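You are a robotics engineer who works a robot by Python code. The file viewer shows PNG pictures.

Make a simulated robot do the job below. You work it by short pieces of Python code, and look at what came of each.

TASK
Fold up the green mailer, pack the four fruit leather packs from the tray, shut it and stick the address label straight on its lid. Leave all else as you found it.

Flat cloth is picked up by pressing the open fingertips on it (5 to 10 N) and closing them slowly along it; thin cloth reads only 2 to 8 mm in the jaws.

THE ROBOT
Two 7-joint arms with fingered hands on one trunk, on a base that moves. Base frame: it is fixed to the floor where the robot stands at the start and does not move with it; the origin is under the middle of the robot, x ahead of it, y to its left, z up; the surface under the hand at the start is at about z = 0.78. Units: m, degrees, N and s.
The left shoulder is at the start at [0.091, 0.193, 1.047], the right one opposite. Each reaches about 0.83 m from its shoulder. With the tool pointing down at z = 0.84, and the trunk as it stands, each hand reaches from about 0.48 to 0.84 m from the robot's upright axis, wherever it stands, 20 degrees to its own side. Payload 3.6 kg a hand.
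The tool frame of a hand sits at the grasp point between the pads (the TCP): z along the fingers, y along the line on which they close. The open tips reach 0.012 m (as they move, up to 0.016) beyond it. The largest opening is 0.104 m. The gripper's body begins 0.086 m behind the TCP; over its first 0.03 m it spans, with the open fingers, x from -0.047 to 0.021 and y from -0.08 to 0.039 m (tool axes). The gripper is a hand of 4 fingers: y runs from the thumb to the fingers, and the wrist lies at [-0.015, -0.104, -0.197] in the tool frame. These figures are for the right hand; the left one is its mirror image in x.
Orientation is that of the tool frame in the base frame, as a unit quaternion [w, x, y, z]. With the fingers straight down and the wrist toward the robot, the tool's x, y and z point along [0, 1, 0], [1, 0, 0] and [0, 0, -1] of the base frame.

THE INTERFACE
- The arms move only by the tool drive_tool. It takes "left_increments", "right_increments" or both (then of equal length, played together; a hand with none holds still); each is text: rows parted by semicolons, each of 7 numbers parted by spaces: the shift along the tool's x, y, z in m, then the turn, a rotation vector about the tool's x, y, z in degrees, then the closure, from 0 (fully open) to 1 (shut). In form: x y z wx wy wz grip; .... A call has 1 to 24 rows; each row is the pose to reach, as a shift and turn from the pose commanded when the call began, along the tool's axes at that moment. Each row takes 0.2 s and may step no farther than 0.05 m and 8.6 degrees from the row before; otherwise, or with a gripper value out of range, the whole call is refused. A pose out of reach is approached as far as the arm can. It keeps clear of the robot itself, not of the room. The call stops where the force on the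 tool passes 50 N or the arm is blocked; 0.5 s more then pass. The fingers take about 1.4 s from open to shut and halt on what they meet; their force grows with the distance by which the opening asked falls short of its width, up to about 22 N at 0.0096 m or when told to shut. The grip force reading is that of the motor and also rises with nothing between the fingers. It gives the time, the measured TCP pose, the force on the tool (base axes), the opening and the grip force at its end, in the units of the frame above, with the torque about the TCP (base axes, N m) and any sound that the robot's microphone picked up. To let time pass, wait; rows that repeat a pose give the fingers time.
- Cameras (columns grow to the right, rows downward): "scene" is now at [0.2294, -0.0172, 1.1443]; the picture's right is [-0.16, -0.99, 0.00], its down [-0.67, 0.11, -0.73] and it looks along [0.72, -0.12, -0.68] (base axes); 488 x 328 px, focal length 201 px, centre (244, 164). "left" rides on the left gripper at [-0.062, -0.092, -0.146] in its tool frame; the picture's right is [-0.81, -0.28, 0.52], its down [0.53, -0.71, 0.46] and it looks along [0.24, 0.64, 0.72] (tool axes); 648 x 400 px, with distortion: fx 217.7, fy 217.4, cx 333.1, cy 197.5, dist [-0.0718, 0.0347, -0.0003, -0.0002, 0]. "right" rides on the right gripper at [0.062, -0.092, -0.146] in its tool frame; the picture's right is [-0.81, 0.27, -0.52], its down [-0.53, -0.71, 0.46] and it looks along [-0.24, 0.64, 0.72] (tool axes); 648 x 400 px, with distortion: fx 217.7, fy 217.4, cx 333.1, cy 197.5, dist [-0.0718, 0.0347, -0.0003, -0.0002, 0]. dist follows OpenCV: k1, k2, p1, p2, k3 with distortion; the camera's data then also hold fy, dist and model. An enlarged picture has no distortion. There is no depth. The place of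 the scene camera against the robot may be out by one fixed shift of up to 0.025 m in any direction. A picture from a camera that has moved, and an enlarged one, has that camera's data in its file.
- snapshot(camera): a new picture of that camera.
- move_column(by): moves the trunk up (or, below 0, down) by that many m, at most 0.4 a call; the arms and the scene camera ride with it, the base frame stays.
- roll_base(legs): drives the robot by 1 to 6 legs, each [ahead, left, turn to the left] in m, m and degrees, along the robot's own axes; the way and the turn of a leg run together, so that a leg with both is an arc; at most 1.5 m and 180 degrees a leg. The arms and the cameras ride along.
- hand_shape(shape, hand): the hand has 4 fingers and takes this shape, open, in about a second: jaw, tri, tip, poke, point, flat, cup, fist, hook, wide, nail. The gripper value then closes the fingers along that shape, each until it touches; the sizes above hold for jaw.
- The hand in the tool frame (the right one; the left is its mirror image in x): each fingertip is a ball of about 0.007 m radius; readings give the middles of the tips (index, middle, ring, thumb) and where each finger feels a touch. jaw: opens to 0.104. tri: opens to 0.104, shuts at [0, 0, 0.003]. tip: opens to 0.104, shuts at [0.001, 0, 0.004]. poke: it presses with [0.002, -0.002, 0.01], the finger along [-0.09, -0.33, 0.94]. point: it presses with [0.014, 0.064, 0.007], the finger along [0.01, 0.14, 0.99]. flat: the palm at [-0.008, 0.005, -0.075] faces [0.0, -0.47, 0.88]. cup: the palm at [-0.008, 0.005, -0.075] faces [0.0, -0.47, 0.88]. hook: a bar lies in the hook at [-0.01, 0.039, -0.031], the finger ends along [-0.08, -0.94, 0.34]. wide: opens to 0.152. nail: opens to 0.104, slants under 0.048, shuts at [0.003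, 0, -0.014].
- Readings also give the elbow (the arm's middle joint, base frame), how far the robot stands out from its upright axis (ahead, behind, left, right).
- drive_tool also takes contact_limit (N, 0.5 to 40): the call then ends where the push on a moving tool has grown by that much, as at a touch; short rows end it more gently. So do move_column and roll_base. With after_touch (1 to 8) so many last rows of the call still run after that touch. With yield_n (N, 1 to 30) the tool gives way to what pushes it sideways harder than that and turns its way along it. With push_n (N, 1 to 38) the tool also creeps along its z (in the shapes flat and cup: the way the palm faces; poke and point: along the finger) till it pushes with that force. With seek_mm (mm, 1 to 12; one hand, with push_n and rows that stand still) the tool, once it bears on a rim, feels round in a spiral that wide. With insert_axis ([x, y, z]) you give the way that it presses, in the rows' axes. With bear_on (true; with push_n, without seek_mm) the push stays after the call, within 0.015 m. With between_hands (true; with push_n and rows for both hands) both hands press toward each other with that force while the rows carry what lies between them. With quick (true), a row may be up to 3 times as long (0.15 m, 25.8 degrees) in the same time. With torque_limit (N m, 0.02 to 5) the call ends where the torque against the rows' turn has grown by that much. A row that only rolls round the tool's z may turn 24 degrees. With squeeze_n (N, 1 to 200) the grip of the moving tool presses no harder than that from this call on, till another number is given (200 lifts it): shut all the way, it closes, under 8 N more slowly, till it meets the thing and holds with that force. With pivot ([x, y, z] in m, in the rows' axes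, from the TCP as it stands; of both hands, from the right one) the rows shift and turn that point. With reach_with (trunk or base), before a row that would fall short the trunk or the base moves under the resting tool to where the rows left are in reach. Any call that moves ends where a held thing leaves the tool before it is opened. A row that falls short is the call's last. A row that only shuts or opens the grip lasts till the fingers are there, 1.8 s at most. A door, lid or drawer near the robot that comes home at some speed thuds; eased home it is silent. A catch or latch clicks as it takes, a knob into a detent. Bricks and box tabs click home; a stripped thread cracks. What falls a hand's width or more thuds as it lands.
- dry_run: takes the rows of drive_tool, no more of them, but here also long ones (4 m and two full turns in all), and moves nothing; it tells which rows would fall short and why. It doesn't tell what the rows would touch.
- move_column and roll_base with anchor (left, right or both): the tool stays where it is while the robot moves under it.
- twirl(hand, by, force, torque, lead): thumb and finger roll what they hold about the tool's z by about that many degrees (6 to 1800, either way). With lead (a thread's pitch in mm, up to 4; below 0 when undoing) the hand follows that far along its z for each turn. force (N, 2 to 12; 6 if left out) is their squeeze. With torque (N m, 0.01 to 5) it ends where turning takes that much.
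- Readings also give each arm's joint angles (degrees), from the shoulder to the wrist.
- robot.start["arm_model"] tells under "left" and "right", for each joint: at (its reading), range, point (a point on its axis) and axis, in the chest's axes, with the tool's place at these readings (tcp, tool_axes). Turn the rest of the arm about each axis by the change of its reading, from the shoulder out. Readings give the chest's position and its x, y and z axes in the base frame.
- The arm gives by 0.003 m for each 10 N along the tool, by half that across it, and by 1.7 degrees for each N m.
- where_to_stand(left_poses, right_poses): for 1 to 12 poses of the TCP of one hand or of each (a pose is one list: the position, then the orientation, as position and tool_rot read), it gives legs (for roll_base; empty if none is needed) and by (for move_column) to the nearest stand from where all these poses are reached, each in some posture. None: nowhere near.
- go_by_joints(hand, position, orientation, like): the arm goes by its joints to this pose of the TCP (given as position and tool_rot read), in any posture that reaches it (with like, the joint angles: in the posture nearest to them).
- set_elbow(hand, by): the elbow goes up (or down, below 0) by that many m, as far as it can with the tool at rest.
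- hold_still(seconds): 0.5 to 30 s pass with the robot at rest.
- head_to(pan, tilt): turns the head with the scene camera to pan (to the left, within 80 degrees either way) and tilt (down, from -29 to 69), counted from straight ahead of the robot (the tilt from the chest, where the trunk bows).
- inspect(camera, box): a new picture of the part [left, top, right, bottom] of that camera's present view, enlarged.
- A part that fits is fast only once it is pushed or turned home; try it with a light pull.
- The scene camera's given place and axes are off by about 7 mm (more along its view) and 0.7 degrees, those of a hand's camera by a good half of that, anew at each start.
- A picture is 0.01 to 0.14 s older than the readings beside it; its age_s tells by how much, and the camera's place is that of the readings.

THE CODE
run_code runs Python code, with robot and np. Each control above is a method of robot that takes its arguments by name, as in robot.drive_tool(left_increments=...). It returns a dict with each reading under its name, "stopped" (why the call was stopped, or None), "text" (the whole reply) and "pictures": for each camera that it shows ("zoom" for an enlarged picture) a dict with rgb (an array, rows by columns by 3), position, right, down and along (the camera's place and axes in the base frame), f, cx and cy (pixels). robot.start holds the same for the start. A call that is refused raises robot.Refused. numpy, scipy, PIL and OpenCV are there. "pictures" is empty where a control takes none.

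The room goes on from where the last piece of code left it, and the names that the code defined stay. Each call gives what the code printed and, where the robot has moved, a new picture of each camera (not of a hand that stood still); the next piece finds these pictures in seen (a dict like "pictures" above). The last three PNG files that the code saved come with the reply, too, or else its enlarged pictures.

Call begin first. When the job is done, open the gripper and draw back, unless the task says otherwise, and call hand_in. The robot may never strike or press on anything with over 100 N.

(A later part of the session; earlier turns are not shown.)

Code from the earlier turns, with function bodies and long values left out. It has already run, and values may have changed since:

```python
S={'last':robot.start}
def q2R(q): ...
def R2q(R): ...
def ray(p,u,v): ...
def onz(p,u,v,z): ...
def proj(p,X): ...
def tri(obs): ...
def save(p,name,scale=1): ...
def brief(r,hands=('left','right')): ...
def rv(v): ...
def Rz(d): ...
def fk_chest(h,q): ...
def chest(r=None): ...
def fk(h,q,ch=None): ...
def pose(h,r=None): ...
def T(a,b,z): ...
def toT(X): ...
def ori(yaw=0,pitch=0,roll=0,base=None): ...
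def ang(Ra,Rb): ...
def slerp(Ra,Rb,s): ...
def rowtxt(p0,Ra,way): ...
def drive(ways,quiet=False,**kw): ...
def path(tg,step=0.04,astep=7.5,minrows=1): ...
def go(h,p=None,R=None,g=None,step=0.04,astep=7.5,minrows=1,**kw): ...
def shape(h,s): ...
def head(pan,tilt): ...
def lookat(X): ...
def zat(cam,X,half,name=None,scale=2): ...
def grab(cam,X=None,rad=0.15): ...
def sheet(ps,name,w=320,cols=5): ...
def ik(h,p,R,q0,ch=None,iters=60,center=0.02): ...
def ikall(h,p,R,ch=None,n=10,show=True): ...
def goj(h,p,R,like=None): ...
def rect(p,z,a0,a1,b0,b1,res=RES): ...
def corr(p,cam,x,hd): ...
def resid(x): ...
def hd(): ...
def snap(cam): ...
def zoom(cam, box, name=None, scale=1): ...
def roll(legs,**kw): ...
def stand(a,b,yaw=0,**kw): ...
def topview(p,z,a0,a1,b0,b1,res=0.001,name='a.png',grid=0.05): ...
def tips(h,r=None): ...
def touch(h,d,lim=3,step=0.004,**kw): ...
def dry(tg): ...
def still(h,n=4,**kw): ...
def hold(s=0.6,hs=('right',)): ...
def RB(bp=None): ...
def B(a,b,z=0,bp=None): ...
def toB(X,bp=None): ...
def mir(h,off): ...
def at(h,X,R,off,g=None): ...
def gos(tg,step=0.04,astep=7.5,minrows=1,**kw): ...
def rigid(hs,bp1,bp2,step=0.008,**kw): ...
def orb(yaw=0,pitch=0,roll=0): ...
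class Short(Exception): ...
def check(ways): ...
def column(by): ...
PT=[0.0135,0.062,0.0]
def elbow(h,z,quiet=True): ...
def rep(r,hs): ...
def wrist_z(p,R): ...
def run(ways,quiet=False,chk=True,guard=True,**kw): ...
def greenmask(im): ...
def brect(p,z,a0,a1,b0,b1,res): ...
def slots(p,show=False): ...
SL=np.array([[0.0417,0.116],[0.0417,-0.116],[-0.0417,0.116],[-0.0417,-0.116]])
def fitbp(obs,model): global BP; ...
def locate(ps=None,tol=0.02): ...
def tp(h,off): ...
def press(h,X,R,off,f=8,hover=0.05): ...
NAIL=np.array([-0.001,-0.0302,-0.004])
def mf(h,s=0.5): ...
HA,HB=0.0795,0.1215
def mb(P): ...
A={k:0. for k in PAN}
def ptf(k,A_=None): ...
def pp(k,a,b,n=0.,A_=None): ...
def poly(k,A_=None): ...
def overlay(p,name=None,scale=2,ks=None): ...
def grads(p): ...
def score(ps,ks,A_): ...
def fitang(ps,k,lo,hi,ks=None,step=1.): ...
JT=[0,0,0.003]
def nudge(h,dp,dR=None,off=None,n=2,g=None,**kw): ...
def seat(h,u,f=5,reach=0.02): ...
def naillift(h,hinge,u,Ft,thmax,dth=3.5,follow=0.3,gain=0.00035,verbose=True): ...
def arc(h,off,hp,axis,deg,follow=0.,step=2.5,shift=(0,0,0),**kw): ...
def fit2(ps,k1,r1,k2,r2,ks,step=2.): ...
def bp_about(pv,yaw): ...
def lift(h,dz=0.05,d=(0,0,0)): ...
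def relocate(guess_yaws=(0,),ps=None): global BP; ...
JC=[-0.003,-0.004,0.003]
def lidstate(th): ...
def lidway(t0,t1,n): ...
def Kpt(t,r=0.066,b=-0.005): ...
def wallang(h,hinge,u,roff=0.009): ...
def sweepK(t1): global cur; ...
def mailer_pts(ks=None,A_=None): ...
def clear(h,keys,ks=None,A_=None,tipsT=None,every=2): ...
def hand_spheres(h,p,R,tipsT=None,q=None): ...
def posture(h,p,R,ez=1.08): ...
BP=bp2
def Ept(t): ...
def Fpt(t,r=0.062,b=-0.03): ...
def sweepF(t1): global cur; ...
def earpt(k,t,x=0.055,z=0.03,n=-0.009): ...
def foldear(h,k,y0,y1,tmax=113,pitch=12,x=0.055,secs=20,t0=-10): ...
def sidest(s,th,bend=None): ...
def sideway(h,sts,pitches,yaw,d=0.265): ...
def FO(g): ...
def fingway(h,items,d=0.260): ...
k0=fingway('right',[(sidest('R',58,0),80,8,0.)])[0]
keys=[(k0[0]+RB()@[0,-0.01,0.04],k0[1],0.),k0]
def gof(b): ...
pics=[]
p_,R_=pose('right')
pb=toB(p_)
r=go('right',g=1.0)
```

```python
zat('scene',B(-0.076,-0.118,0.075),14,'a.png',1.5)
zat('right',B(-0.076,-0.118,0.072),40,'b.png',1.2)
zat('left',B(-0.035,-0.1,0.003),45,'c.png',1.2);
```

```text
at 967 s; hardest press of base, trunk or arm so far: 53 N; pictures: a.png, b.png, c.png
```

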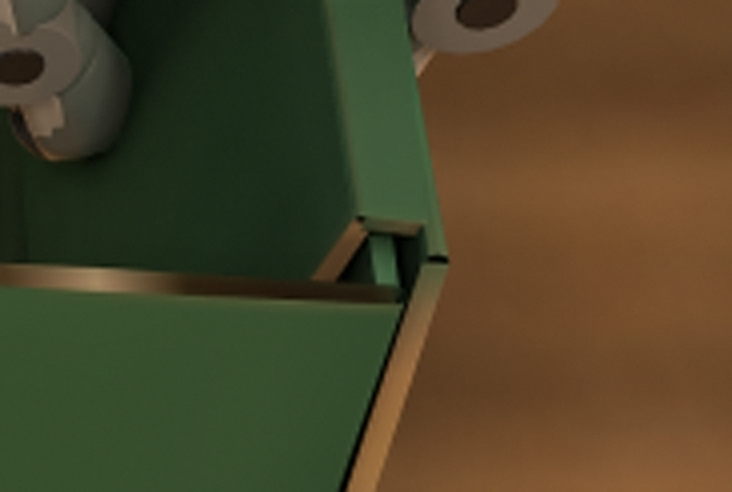

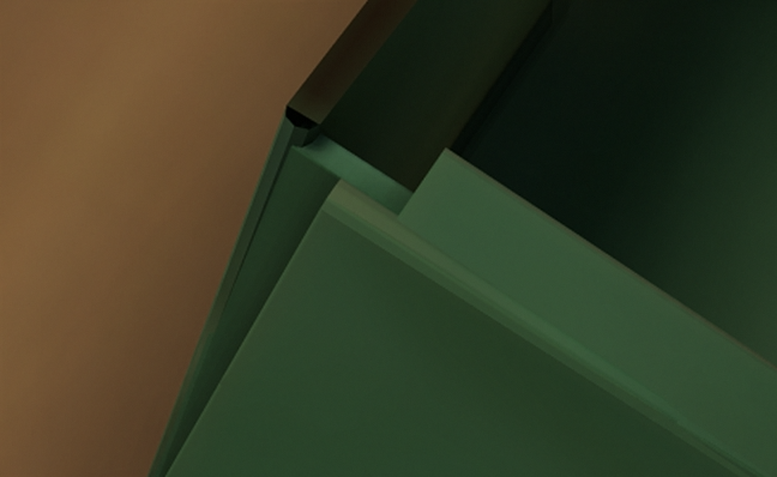

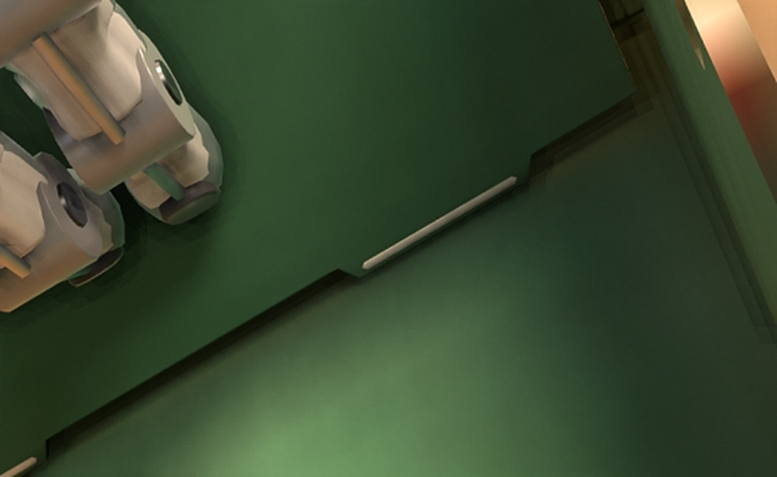

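```python
def snd(r):
    ex={k:r[k] for k in r if k not in robot.start and not any(s in k for s in ('mean force','_touch','joints allow','stopped in row','hardest press','stops so far','still pressing'))}
    if ex: print('   >>',ex)
for i in range(4):
    r=nudge('right',RB()@[0,-0.0005,0.0012],n=3); snd(r); F=mf('right',0.8); snd(S['last']); print(np.round(F,1),S['last']['right_finger_gap'],toB(tips('right'))[[1,3]].round(4).tolist())
sheet([zat('left',B(0,-0.11,0.02),90),zat('scene',B(-0.076,-0.118,0.075),14)],'a.png',480,2)
```

```text
[0.  3.6 2. ] 0.0206 [[-0.0004, -0.0979, 0.0341], [-0.0128, -0.1261, 0.037]]
[1.1 0.5 0.7] 0.0148 [[-0.0004, -0.1011, 0.0324], [-0.0112, -0.1253, 0.0338]]
[-0.3 -2.7 -0.9] 0.0111 [[-0.0006, -0.1068, 0.0323], [-0.0114, -0.1272, 0.0341]]
[ 0.4 -0.7 -4.6] 0.0109 [[-0.0006, -0.1072, 0.0327], [-0.0127, -0.1261, 0.0355]]
at 974 s; hardest press of base, trunk or arm so far: 53 N; pictures: scene, right, a.png
```

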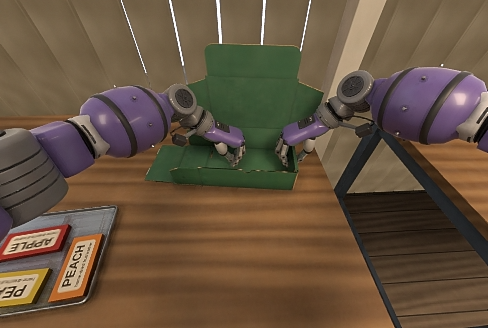

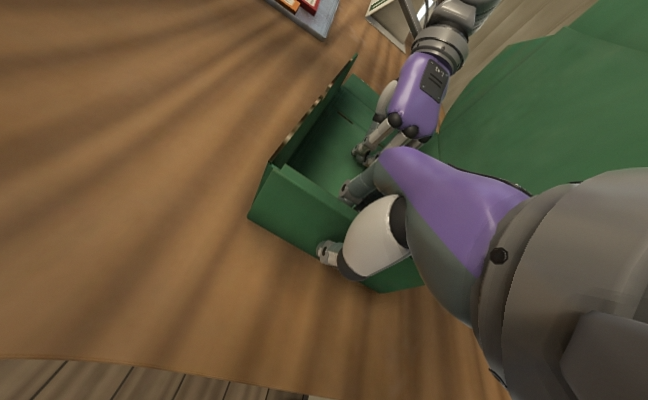

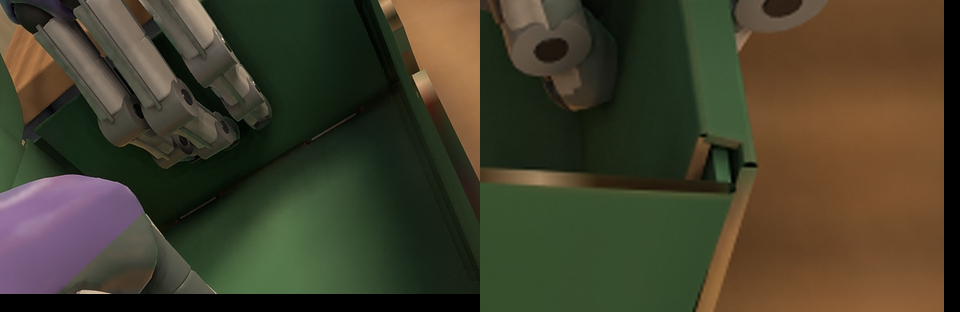

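```python
for i in range(5):
    r=nudge('right',RB()@[0,0.0,-0.0014],n=3); snd(r); F=mf('right',0.8); snd(S['last']); print(np.round(F,1),S['last']['right_finger_gap'],toB(tips('right'))[[1,3]].round(4).tolist())
    if F[2]>8: break
sheet([zat('left',B(-0.035,-0.11,0.003),45),zat('scene',B(-0.076,-0.118,0.075),14)],'a.png',600,2)
```

```text
[-0.  -1.  -4.6] 0.0102 [[-0.0015, -0.1072, 0.0339], [-0.013, -0.1265, 0.0352]]
[ 1.6 -2.7  0.3] 0.0098 [[-0.0012, -0.1063, 0.0336], [-0.0127, -0.1256, 0.0354]]
[ 0.4 -3.   3.8] 0.0099 [[-0.0011, -0.1062, 0.0332], [-0.0133, -0.1269, 0.0359]]
[-2.5 -2.5  6.5] 0.0104 [[-0.0022, -0.1055, 0.0339], [-0.0134, -0.1245, 0.0356]]
[-2.8 -4.6  8.2] 0.0105 [[-0.0022, -0.1052, 0.0337], [-0.0134, -0.1242, 0.0354]]
at 982 s; hardest press of base, trunk or arm so far: 53 N; pictures: scene, a.png
```

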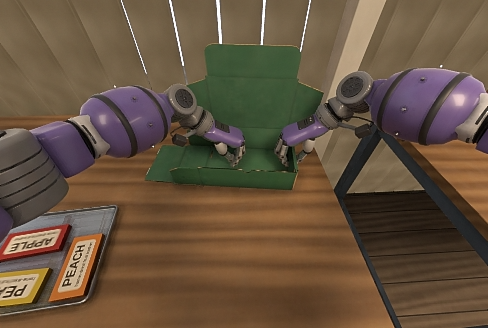

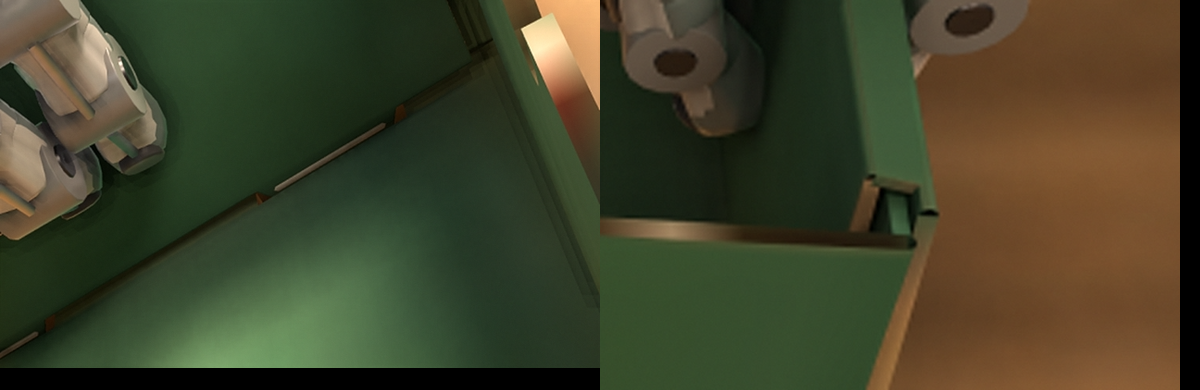

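```python
nudge('right',RB()@[0,0.0,0.002],n=3); mf('right',10)
r=go('right',g=0.75,minrows=12); snd(r); r=go('right',g=0.55,minrows=6); snd(r)
sheet([zat('left',B(0,-0.11,0.02),90),zat('left',B(-0.035,-0.11,0.003),45),zat('scene',B(-0.076,-0.118,0.075),14)],'a.png',480,3)
```

```text
[996.4] R T=[ 0.8287 -0.763   0.8167] Fm=[0.8 0.1 0.4] gap=0.0264 J=[109, 41, -92, 70, 120, -59, -67] ez=1.08
    left_still pressing with: 22
[998.0] R T=[ 0.8287 -0.763   0.8167] Fm=[-0.1  0.   0.1] gap=0.0467 J=[109, 41, -92, 70, 120, -59, -67] ez=1.08
    left_still pressing with: 22
at 998 s; hardest press of base, trunk or arm so far: 53 N; pictures: scene, right, a.png
```

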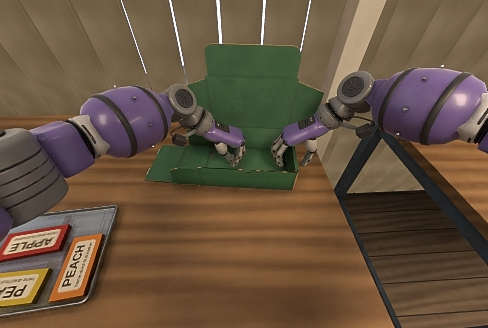

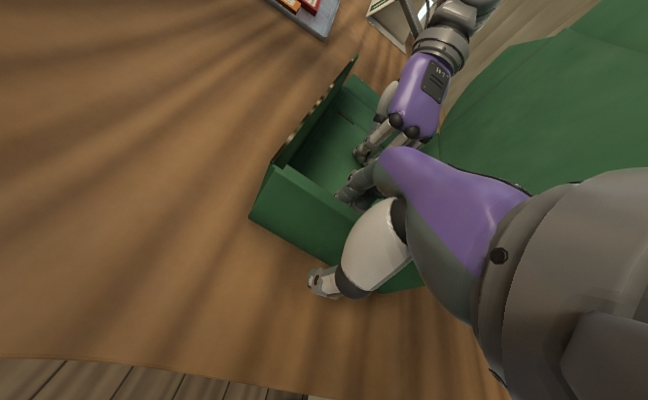

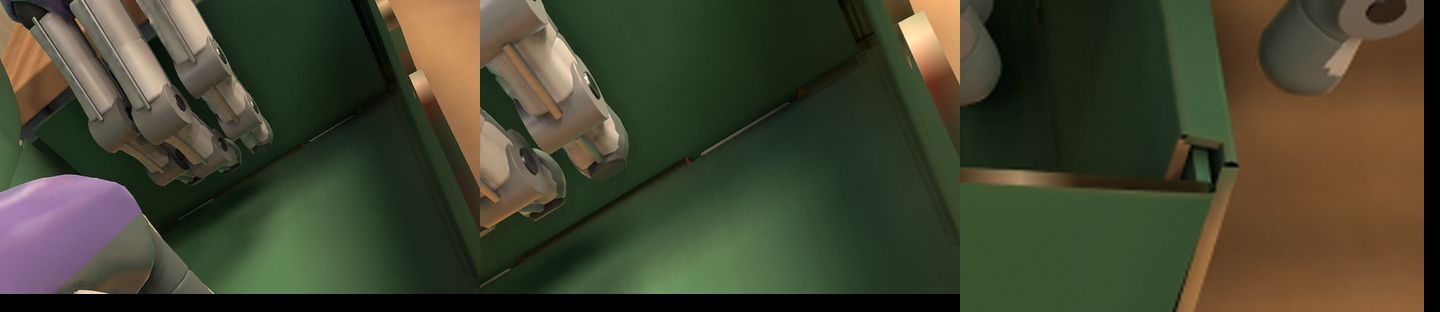

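```python
lift('right',0.09)
shape('right','poke'); hold(0.5,()); POKE=np.array(S['last']['right_fingertips'][0]); print(POKE)
pz=zat('scene',B(-0.076,-0.118,0.075),14); 
Rr=orb(75,12)
gos({'right':[at('right',B(0.0,-0.1165,0.12),Rr,POKE),at('right',B(0.0,-0.1165,0.098),Rr,POKE)]},quiet=True)
touch('right',[0,0,-0.014],lim=2,step=0.002); print(toB(tips('right'))[0],S['last'].get('right_touch'))
for f in (5,9,13,18):
    r=still('right',8,push_n=f,insert_axis=(pose('right')[1].T@[0,0,-1]).tolist()); snd(r); print(toB(tips('right'))[0])
sheet([zat('left',B(0,-0.11,0.02),90),zat('left',B(-0.035,-0.11,0.003),45),zat('scene',B(-0.05,-0.118,0.08),25)],'a.png',480,3)
```

```text
right poke [[0.0018, 0.0062, 0.0045], [-0.009, -0.003, -0.0447], [-0.0248, -0.0077, -0.0507], [0.011, -0.0001, -0.039]] 0.0002
    left_still pressing with: 22
[0.0019 0.0001 0.0025]
[1004.9] R T=[ 0.8413 -0.7651  0.8697] F=[0.3 0.6 0.1] gap=0.0002 J=[109, 50, -87, 80, 123, -48, -57] ez=1.08 touch=i
   STOP stopped in row 7 (right hand): the force on the tool changed by as much as was asked; the commanded pose now l
    left_still pressing with: 22 | heard: click, click
[-0.0017 -0.1177  0.0873] [[-0.0005, 0.0026, 0.0091], None, None, None]
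[1007.0] R T=[ 0.843  -0.7639  0.8695] Fm=[0.5 0.1 4.3] gap=0.0002 J=[109, 50, -87, 80, 123, -48, -57] ez=1.08 touch=i
    left_still pressing with: 22
[-0.0008 -0.1165  0.0866]
[1009.1] R T=[ 0.841  -0.7636  0.8679] Fm=[-0.8 -0.5  7.7] gap=0.0002 J=[109, 50, -87, 80, 123, -48, -57] ez=1.08 touch=i
    left_still pressing with: 22
[-0.0017 -0.1152  0.0853]
[1010.9] R T=[ 0.841  -0.764   0.8677] Fm=[-1.8 -1.6 12. ] gap=0.0002 J=[108, 50, -87, 79, 123, -48, -57] ez=1.08 touch=i
    left_still pressing with: 22
[-0.0022 -0.1149  0.085 ]
[1013.0] R T=[ 0.8421 -0.7654  0.8679] Fm=[-2.8 -2.7 17.3] gap=0.0002 J=[108, 50, -86, 79, 123, -48, -58] ez=1.08 touch=i
    left_still pressing with: 22
[-0.0009 -0.1163  0.0844]
at 1013 s; hardest press of base, trunk or arm so far: 53 N; pictures: scene, right, a.png
```

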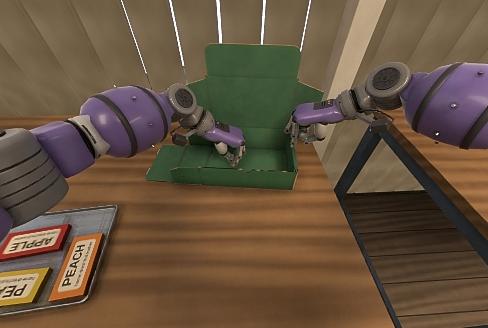

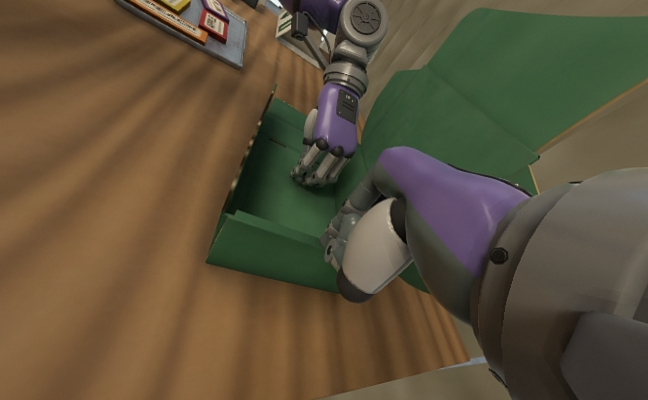

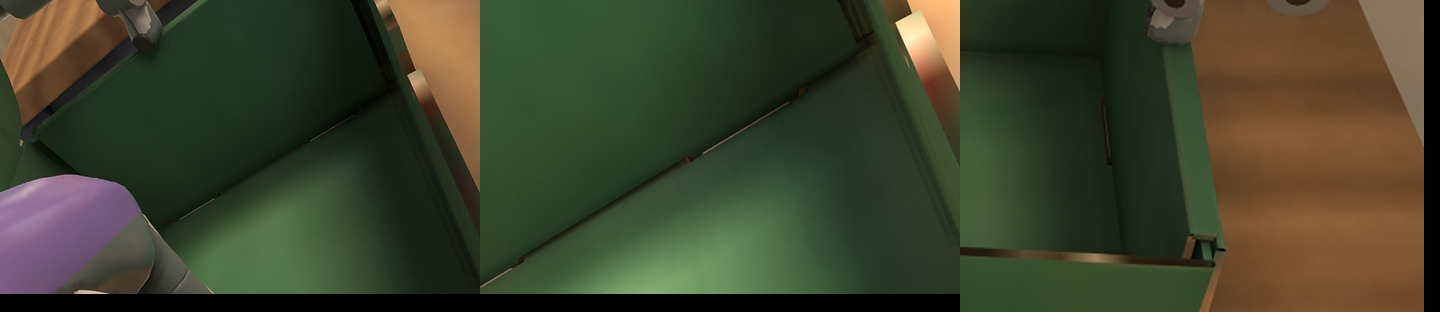

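```python
lift('right',0.07,(0,-0.04,0))
lift('left',0.11,(0,0.02,0))
gos({'left':[(B(-0.08,0.27,0.15),orb(-55,10),None)]},quiet=True)
shape('left','point'); shape('right','jaw'); go('right',g=1.0,quiet=True)
A.update({'oR':90,'sR':90,'iR':90,'eFR':90,'eKR':90})
stand(0.27,-0.585,0); lookat(B(0,0.03,0.04))
SLall=SL.copy(); print(slots(zat('scene',B(0,0),80)))
ps=[zat('scene',B(0.0,0.0,0.1),150),zat('left',B(0.0,0.12,0.04),200),zat('right',B(0.0,0.05,0.04),200)]
fit2(ps,'K',(81,93),'lid',(-4,8),['K','lid','dR','dL','tuck','eKL'],step=1.5); fitang(ps,'F',80,100,['F','eFL']); fitang(ps,'eFL',-10,15); fitang(ps,'eKL',-10,15); fitang(ps,'dL',-10,15)
fit2(ps,'oL',(-2,8),'iL',(-8,12),['oL','iL'],step=1); print(pp('iL',0,0.282),pp('dL',0.223,0.179))
sheet([overlay(p,scale=1.3) for p in ps],'a.png',640,2)
```

```text
left point [[-0.0142, 0.0625, -0.0011], [0.0099, -0.0084, -0.0525], [0.025, -0.0106, -0.06], [-0.0184, 0.034, -0.0265]] 0.0959
right jaw [[0.0054, 0.0542, 0.0047], [-0.0112, 0.055, 0.0043], [-0.0264, 0.0509, 0.0018], [-0.0009, -0.0573, 0.0023]] 0.0966
base T [ 0.2715 -0.5857] 0.3000000000000007 None
[[0.0424 0.1154]]
K 85.5 lid 8.0
F 86.0 peak/median 1.4
eFL 1.0 peak/median 1.41
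eKL 4.0 peak/median 1.15
dL 3.0 peak/median 1.25
oL 1.0 iL -1.0
[0.     0.282  0.0027] [0.078  0.1789 0.1441]
at 1033 s; hardest press of base, trunk or arm so far: 53 N; pictures: scene, right, left, a.png
```

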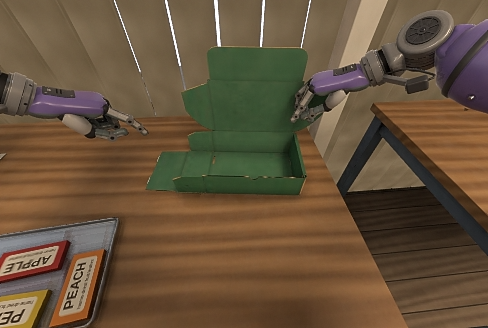

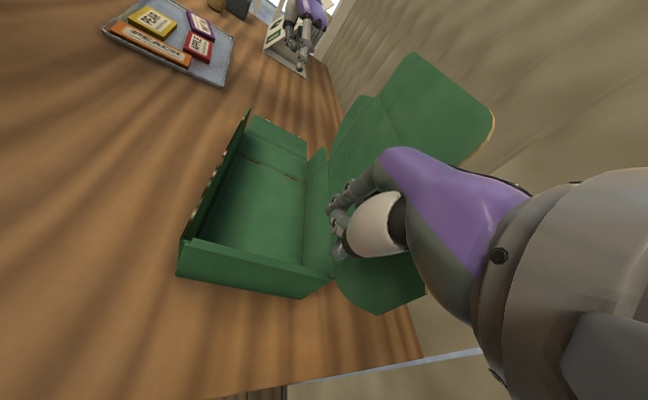

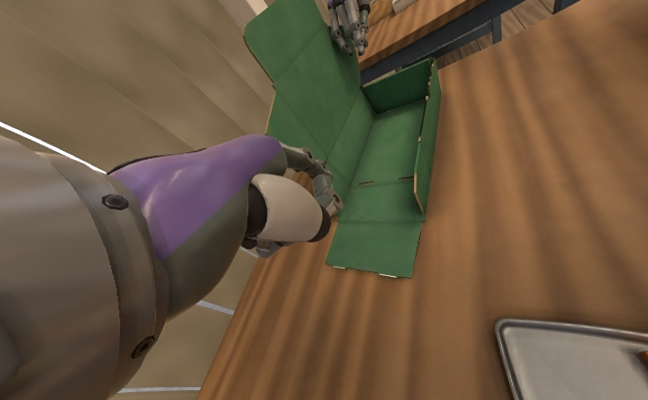

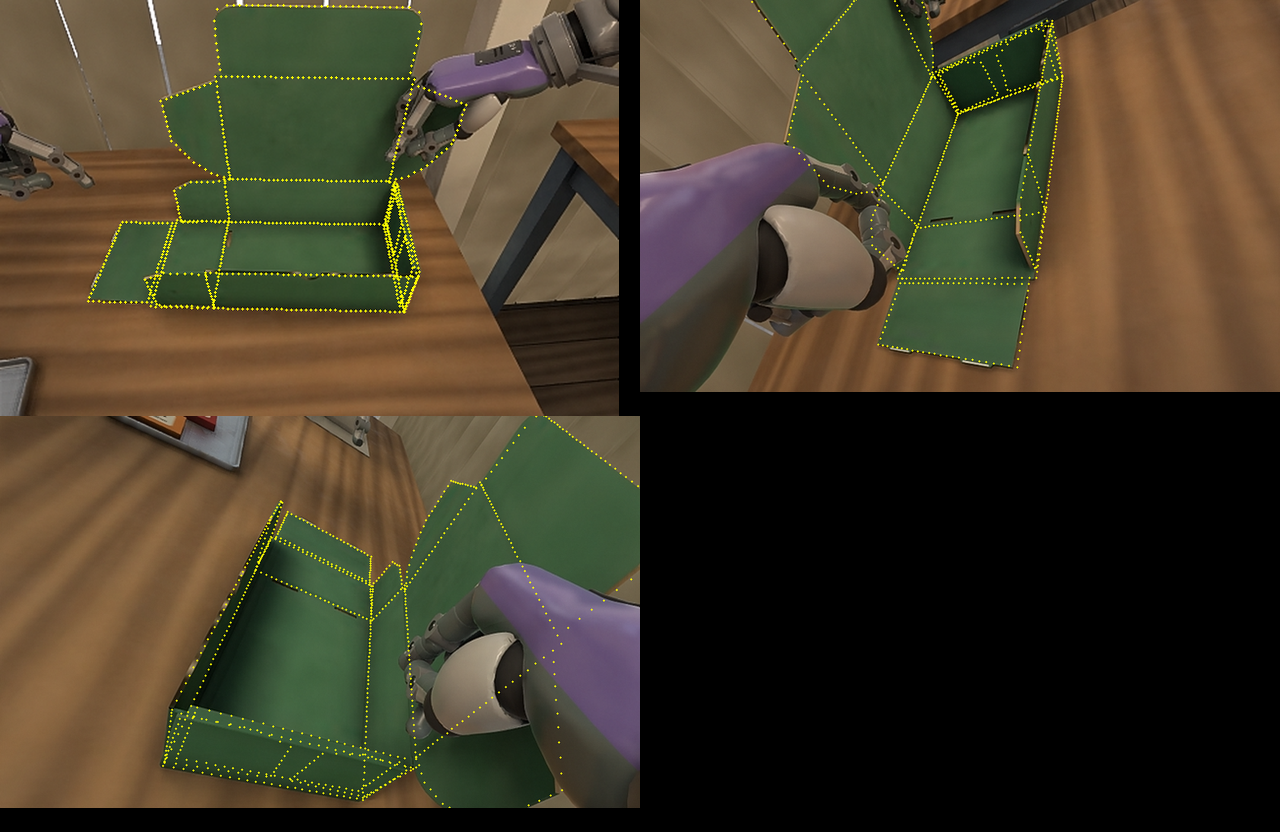

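```python
def fitpose(ps,ks,rng=(0.012,0.012,3.),it=3):
    global BP
    BP=[float(x) for x in BP]
    for k in range(it):
        for i in range(3):
            c=BP[i]; vs=c+np.linspace(-1,1,13)*rng[i]/(1+k); sc=[]
            for v in vs: BP[i]=float(v); sc.append(score(ps,ks,A))
            BP[i]=float(vs[int(np.argmax(sc))])
    print('BP',np.round(BP,4))
print(BP); fitpose(ps[:1],['base','F','oL','iL','oR','K'],(0.006,0.006,1.5))
Rr=orb(76,3)
keys=[at('right',B(-0.005,-0.04,0.13),Rr,JT),at('right',B(-0.004,-0.035,0.015),Rr,JT)]
assert clear('right',keys,ks=['K','lid','dR','tuck','F','oR','iR'],every=1)>-0.002
gos({'right':keys[:1]},quiet=True); press('right',B(-0.004,-0.035,0.0),Rr,JT,f=20)
A.update({'F':87,'K':87,'lid':6})
pic=foldear('left','eFL',-58,-80,tmax=116)
pic2=foldear('left','eKL',-52,-84,tmax=117,pitch=15,x=0.059)
ps=[zat('scene',B(0.0,0.12,0.04),75),zat('left',B(0.0,0.12,0.04),120),zat('right',B(0.0,0.12,0.04),120)]
fitang(ps,'eFL',60,115); fitang(ps,'eKL',60,115)
sheet([pic,pic2]+[overlay(p,scale=1,ks=['base','F','eFL','K','eKL']) for p in ps],'a.png',480,3)
```

```text
[0.8544743795876597, -0.647011642495976, -6.346697642029292]
BP [ 0.8525 -0.6467 -6.9717]
right clearance (0.014, 'palm', 'tuck', '0/6') joint margin 46
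[1038.6] R T=[ 0.845  -0.6817  0.7946] F=[-0.3 -0.9  1.1] gap=0.0211 J=[106, 42, -93, 83, 106, -41, -41] ez=1.06 touch=i
   STOP stopped in row 3 (right hand): the force on the tool changed by as much as was asked; the commanded pose now l
[1040.0] R T=[ 0.8467 -0.6809  0.7931] Fm=[-2.9 -3.1 14.4] gap=0.021 J=[104, 42, -92, 82, 108, -41, -44] ez=1.06 touch=i
    right_still pressing with: 20
left clearance (0.012, 'tip', 'eFL', '5/6') joint margin 41
25 [-0.9  0.5  0.3] [-0.0099, 0.0696, 0.0046]
70 [-0.6  0.9  0.3] [-0.0109, 0.07, 0.0053]
116 [0.8 0.8 0.2] [-0.0177, 0.0699, 0.0054]
held [ 0.31  0.55 -0.05]
left clearance (0.004, 'tip', 'eKL', '6/7') joint margin 39
25 [ 0.8  0.5 -0.3] [-0.0204, 0.0574, -0.0308]
70 [0.2 0.9 0. ] [-0.0187, 0.0677, 0.0049]
117 [-0.5  0.7  0. ] [-0.0108, 0.0692, 0.0047]
held [-0.36  0.5  -0.01]
eFL 96.0 peak/median 1.53
eKL 94.0 peak/median 2.06
at 1119 s; hardest press of base, trunk or arm so far: 53 N; pictures: scene, right, left, a.png
```

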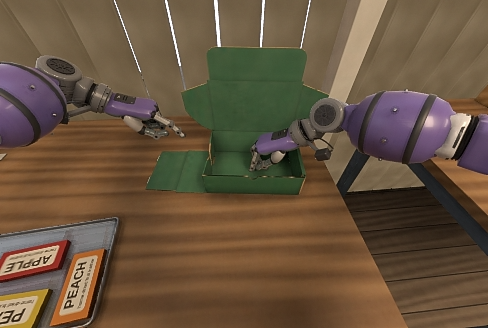

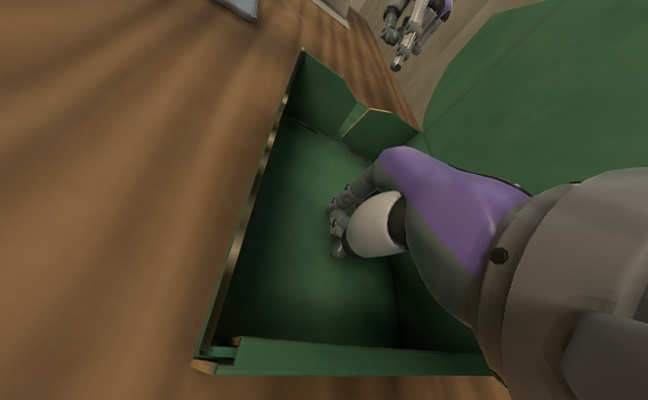

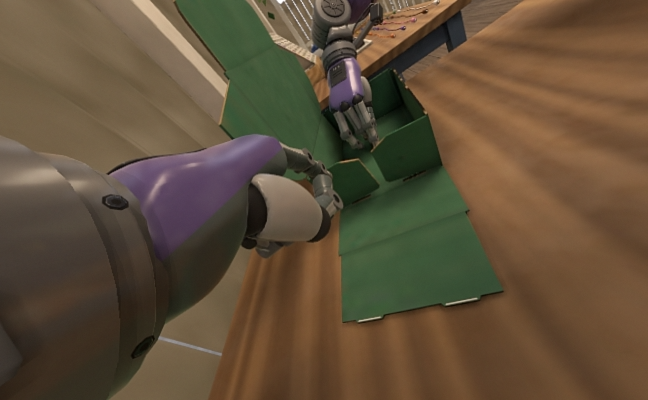

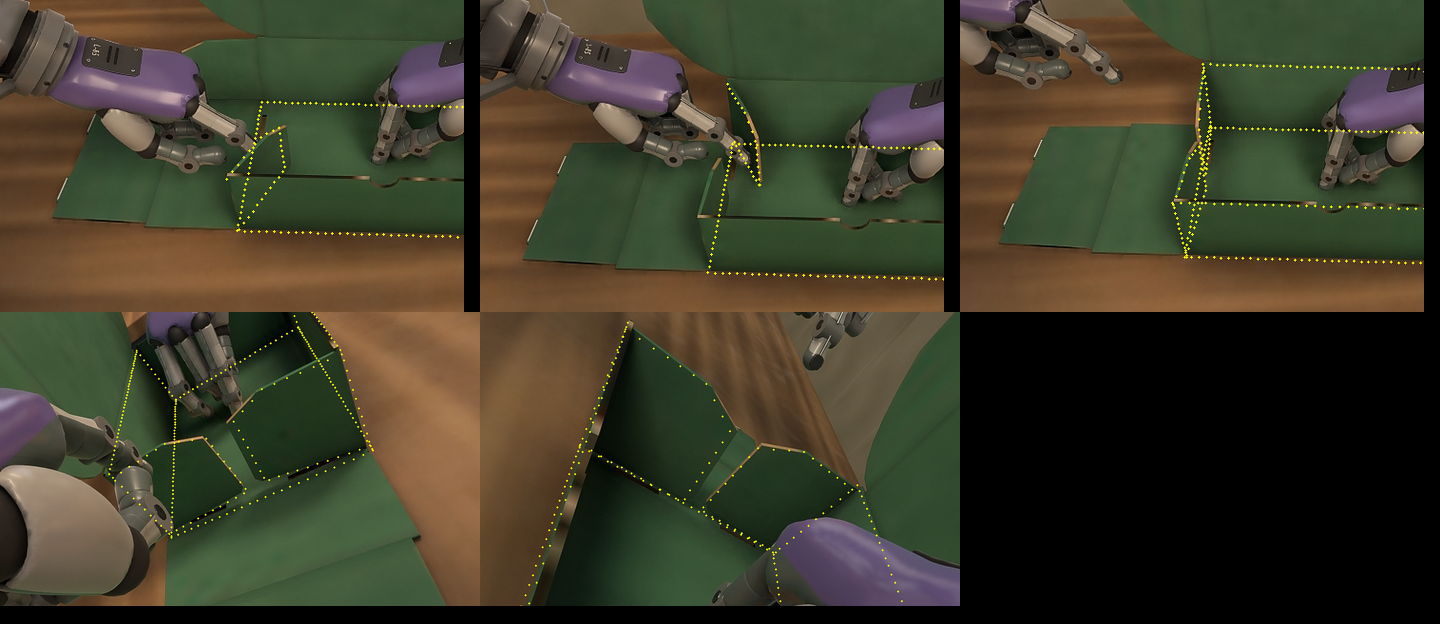

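```python
ps=[zat('scene',B(0.05,0.05,0.14),130),zat('left',B(0.06,0.1,0.12),170),zat('right',B(0.06,0.1,0.12),170)]
fit2(ps,'K',(84,93),'lid',(-2,12),['K','lid','dR','dL','tuck'],step=1.5)
Rl=orb(-25,35); X0=pp('lid',0.157+0.125,0.07,0.009); print(X0)
keys=[at('left',B(*(X0+[-0.06,0.08,0])),Rl,PT),at('left',B(*(X0+[-0.03,0,0])),Rl,PT),at('left',B(*X0),Rl,PT)]
clear('left',keys); gos({'left':keys},step=0.02,quiet=True)
go('left',pose('left')[0]+RB()@[0.028,0,0],step=0.004); print(mf('left',10),S['last'].get('left_touch'))
go('left',pose('left')[0]+RB()@[-0.07,0.03,0],step=0.01,quiet=True)
gos({'left':[(B(-0.06,0.27,0.13),orb(-55,10),None)]},quiet=True)
shape('left','nail'); go('left',g=0.5,quiet=True); hold(0.5,()); NTL=mir('left',S['last']['left_fingertips'][3])
ps=[zat('scene',B(0.05,0.05,0.14),130),zat('left',B(0.06,0.1,0.12),170),zat('right',B(0.06,0.1,0.12),170)]
fit2(ps,'K',(81,93),'lid',(-8,8),['K','lid','dR','dL','tuck'],step=1.5); fitang(ps,'dL',-10,15)
print('dust edge',pp('dL',0.223,0.179),pp('dL',0.279,0.179))
Rl=orb(-72,5)
gos({'left':[at('left',B(-0.005,0.31,0.06),Rl,NAIL),at('left',B(-0.005,0.30,0.012),Rl,NAIL)]})
sheet([overlay(p,scale=1,ks=['base','K','lid','dL','tuck']) for p in ps[:2]]+[zat('left',B(-0.04,0.28,0.0),70)],'a.png',480,3)
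```

```text
K 84.0 lid 10.0
[0.0699 0.07   0.2023]
left clearance (0.003, 'tip', 'lid', '11/12') joint margin 24
[1131.5] L T=[ 0.921  -0.5525  0.9468] F=[-1.1  0.2  0.2] gap=0.096 J=[104, 42, -83, 102, 20, -32, 62] ez=1.06 touch=i
    right_still pressing with: 20
[-0.7038  0.0096 -0.03  ] [[-0.0095, 0.0683, 0.0049], None, None, None]
left nail [[0.0007, 0.0585, 0.0025], [0.009, -0.0039, -0.0477], [0.0247, -0.0074, -0.0551], [-0.0022, -0.0529, 0.0042]] 0.0939
    right_still pressing with: 20
K 82.5 lid 1.0
dL 5.0 peak/median 1.35
dust edge [0.0912 0.1787 0.1443] [0.0976 0.1787 0.1999]
[1154.2] L T=[ 0.8916 -0.3795  0.7899] F=[-0.4  0.1  0.2] gap=0.0512 J=[107, 36, -99, 48, 138, -60, -86] ez=1.07
    right_still pressing with: 20
at 1155 s; hardest press of base, trunk or arm so far: 53 N; pictures: scene, left, a.png
```

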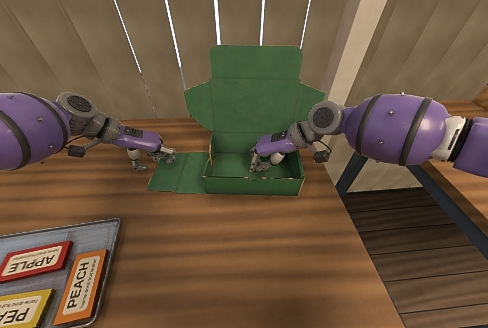

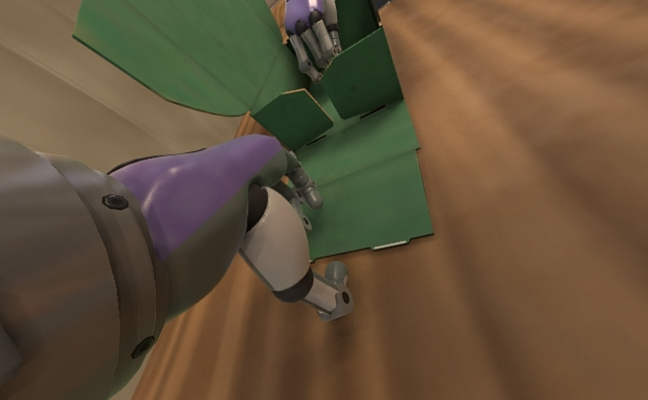

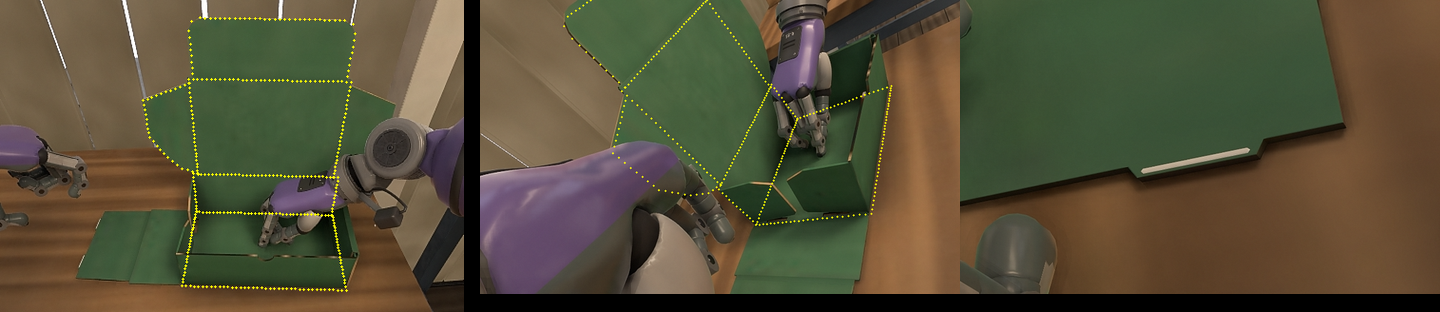

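```python
touch('left',[0,0,-0.016],lim=2,step=0.002,quiet=True)
for i in range(4):
    r=go('left',pose('left')[0]+RB()@[0,-0.007,-0.0002],step=0.002,contact_limit=4.5,quiet=True); F=mf('left'); print(np.round(F,1),toB(tp('left',NAIL)),S['last'].get('left_touch'))
    if F[1]>2.5: break
sheet([zat('left',B(-0.02,0.28,0.0),70),zat('scene',B(0,0.28,0.0),30)],'a.png',560,2)
```

```text
[1158.9] L T=[ 0.8901 -0.3787  0.7785] F=[-0.4 -0.1  1.2] gap=0.0511 J=[106, 35, -98, 47, 138, -60, -87] ez=1.06
   STOP stopped in row 8 (left hand): the force on the tool changed by as much as was asked; the commanded pose now li
    right_still pressing with: 20
[-0.1  0.3  0.3] [-0.0047  0.2929  0.0013] None
[-0.1 -0.5  0.3] [-0.0051  0.2849  0.0011] None
[1164.7] L T=[ 0.8872 -0.3962  0.7803] F=[1.  2.1 0.6] gap=0.0522 J=[106, 35, -98, 50, 136, -57, -84] ez=1.07 touch=t
   STOP stopped in row 4 (left hand): the force on the tool changed by as much as was asked; the commanded pose now li
    right_still pressing with: 20
[0.1 3.5 0.6] [-0.0054  0.2832 -0.0004] [None, None, None, [-0.0048, -0.0297, -0.0056]]
at 1166 s; hardest press of base, trunk or arm so far: 53 N; pictures: scene, left, a.png
```

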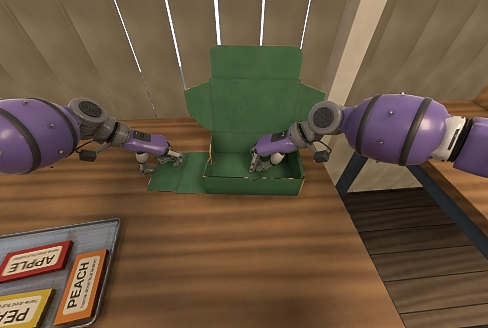

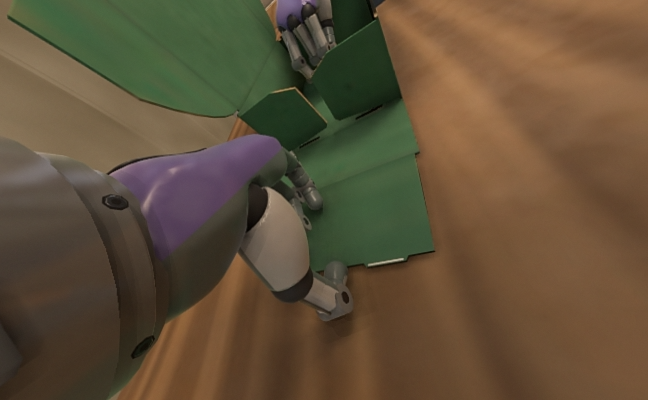

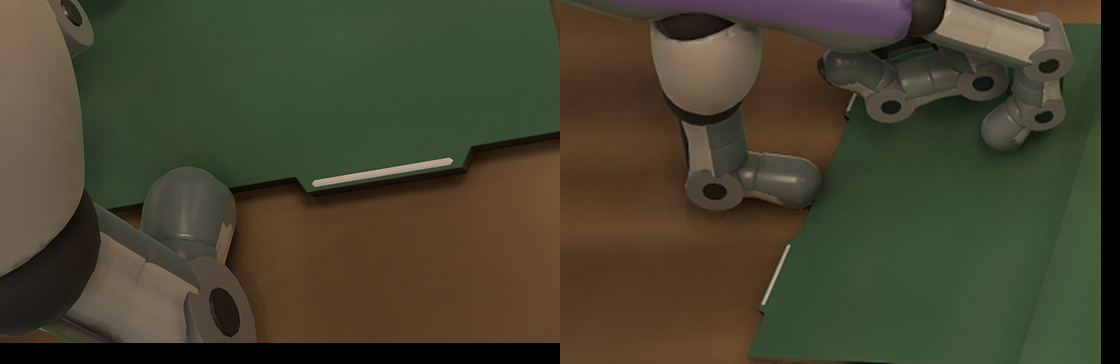

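```python
ok=naillift('left',0.1215,[0,1,0],lambda t:min(6.5,4.5+t*0.15),40,dth=1.8,follow=0.0,gain=0.0004)
print(ok,toB(tp('left',NAIL)))
sheet([snap('left'),zat('scene',B(0,0.2,0.05),70)],'a.png',560,2)
```

```text
th -0 r 0.1617 Fr 3.5 P -0.6 | th 2 r 0.1613 Fr 2.5 P -0.2 | th 1 r 0.1617 Fr 4.2 P 0.1 | th 3 r 0.1616 Fr 4.4 P 0.0 | th 5 r 0.1601 Fr 4.4 P 0.4 | th 7 r 0.1616 Fr 4.5 P 0.3 | th 9 r 0.1612 Fr 4.8 P 0.3 | th 10 r 0.1596 Fr 5.8 P 0.0 | th 12 r 0.1598 Fr 4.6 P 0.4 | th 15 r 0.1561 Fr 0.1 P 0.1 | LOST
False [-0.0027  0.2725  0.0405]
at 1184 s; hardest press of base, trunk or arm so far: 53 N; pictures: scene, left, a.png
```

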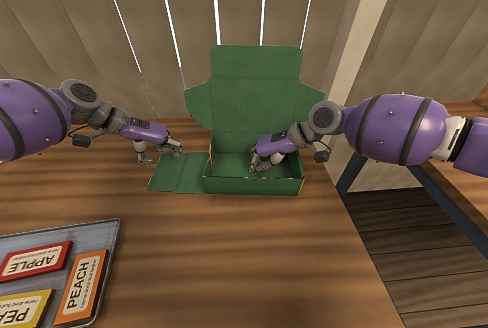

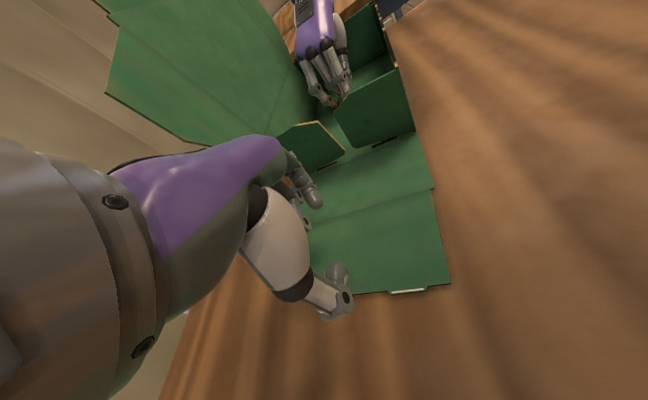

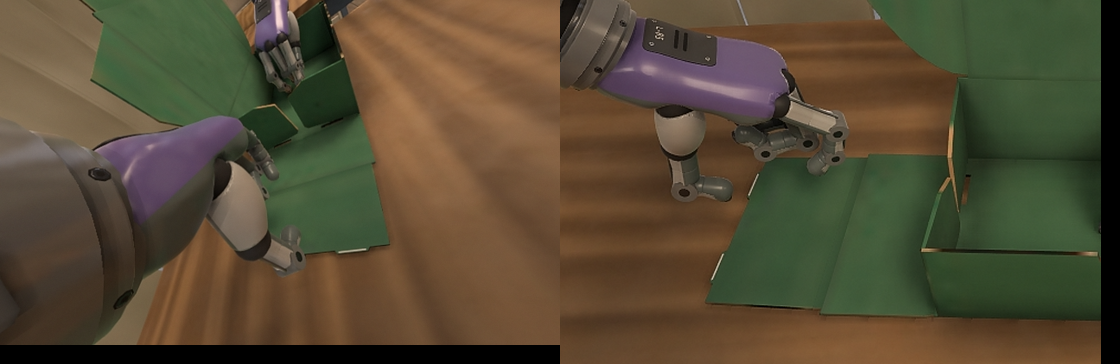

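```python
Rl=orb(-72,22)
gos({'left':[at('left',B(-0.005,0.32,0.06),Rl,NTL)]},quiet=True)
lift('right',0.10); go('right',g=0.6,quiet=True); hold(0.5,('right',))
A.update({'K':84,'lid':1,'eKL':94})
Rr=orb(78,0); X=pp('eKL',HA+0.055,0.1195+0.052); print(X)
keys=[at('right',B(X[0],X[1],0.11),Rr,JC),at('right',B(*X),Rr,JC)]
print(clear('right',keys,ks=['K','lid','dL','tuck','F','oR','iR'],every=1))
gos({'right':keys},step=0.02,quiet=True)
go('right',g=1.0,squeeze_n=12); hold(0.6,('right',)); print(S['last'].get('right_touch'))
nudge('right',[0,0,0.024],n=8); hold(0.6,('right',))
sheet([snap('left'),zat('scene',B(0,0.15,0.05),90)],'a.png',600,2)
```

```text
[1191.0] R T=[ 0.8479 -0.6779  0.8887] Fm=[-0.   0.3 -0.1] gap=0.0401 J=[114, 44, -91, 88, 106, -49, -33] ez=1.11
[0.0337 0.1159 0.0613]
right clearance (0.01, 'fing', 'dL', '5/6') joint margin 36
0.01
[1195.9] R T=[ 0.897  -0.5288  0.8441] Fm=[-0.2  0.1  0.1] gap=0.0 J=[111, 13, -93, 57, 106, -49, -35] ez=1.08 touch=imrt
[1196.5] R T=[ 0.8984 -0.5289  0.8441] Fm=[ 0.1  0.  -0. ] gap=0.0 J=[111, 13, -93, 57, 106, -49, -35] ez=1.09 touch=imrt
[[0.0049, -0.0017, 0.0042], [-0.0115, -0.0003, 0.0032], [-0.0282, 0.0013, 0.0002], [0.0004, -0.0034, 0.0035]]
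[1199.2] R T=[ 0.8988 -0.5291  0.8689] Fm=[-0.  -0.  -0.6] gap=0.0 J=[114, 13, -92, 59, 105, -51, -33] ez=1.10 touch=imrt
at 1199 s; hardest press of base, trunk or arm so far: 53 N; pictures: scene, right, left, a.png
```

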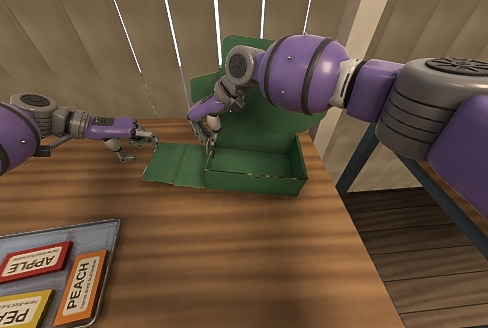

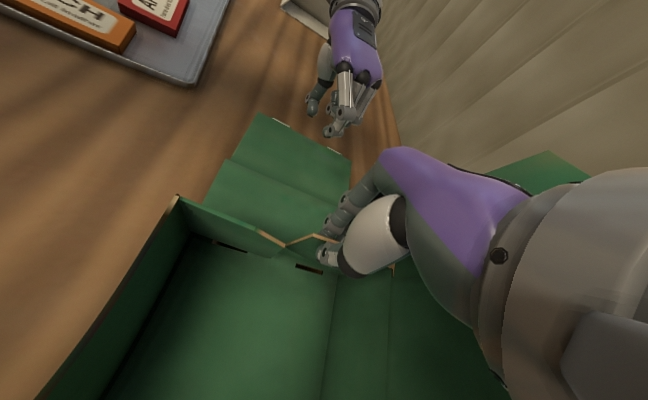

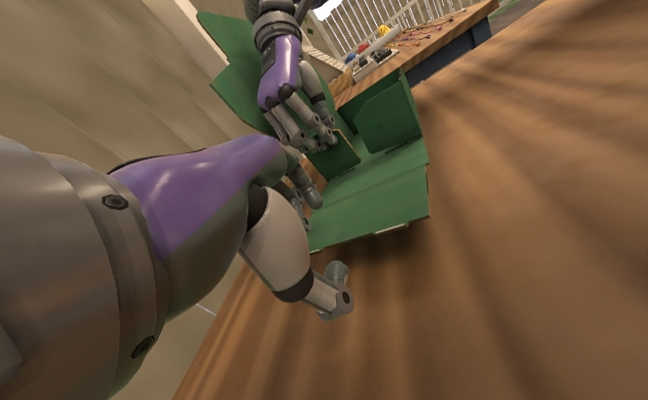

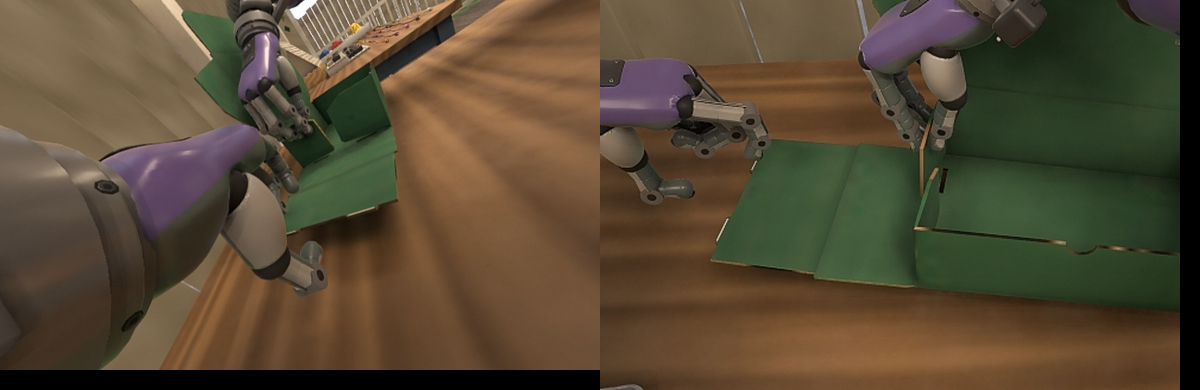

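```python
pl=snap('left');pr=snap('right');psn=snap('scene')
c1,e1=tri([(pl,429.5,215.5),(pr,257.5,112.5),(psn,143,180)]); c2,e2=tri([(pr,351,161),(psn,158,142)]); print(toB(c1),e1,toB(c2),e2)
mid=(toB(c1)+toB(c2))/2; zt=mid[2]-0.0135; print(mid)
assert 0.012<zt<0.04
gos({'left':[at('left',B(-0.005,0.305,zt),Rl,NTL),at('left',B(-0.005,mid[1]-0.017,zt),Rl,NTL)]},step=0.008); print(S['last'].get('left_touch'))
nudge('right',[0,0,-0.024],n=10); hold(0.6,('right','left'))
go('right',g=0.62,quiet=True); lift('right',0.05)
sheet([snap('left'),zat('scene',B(0,0.15,0.05),90)],'a.png',500,2)
```

```text
[-0.0683  0.2797  0.0431] [0.0007304180702828689, 0.0011360258530777162, 0.0010176084409413038] [0.0795 0.2875 0.0407] [0.0021797139723977173, 0.002179713972397795]
[0.0056 0.2836 0.0419]
[1202.2] L T=[ 0.884  -0.4185  0.8116] F=[-0.4 -0.   0. ] gap=0.0511 J=[94, 38, -74, 51, 136, -64, -90] ez=1.03
None
[1205.2] R T=[ 0.8987 -0.5289  0.8459] Fm=[0.1 0.4 0.7] gap=0.0 J=[111, 12, -92, 57, 104, -50, -34] ez=1.08 touch=imrt
[1205.2] L T=[ 0.884  -0.4186  0.8115] Fm=[ 0.3 -0.2 -0.5] gap=0.0512 J=[94, 38, -74, 51, 136, -64, -91] ez=1.03 touch=t
at 1208 s; hardest press of base, trunk or arm so far: 53 N; pictures: scene, right, left, a.png
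```

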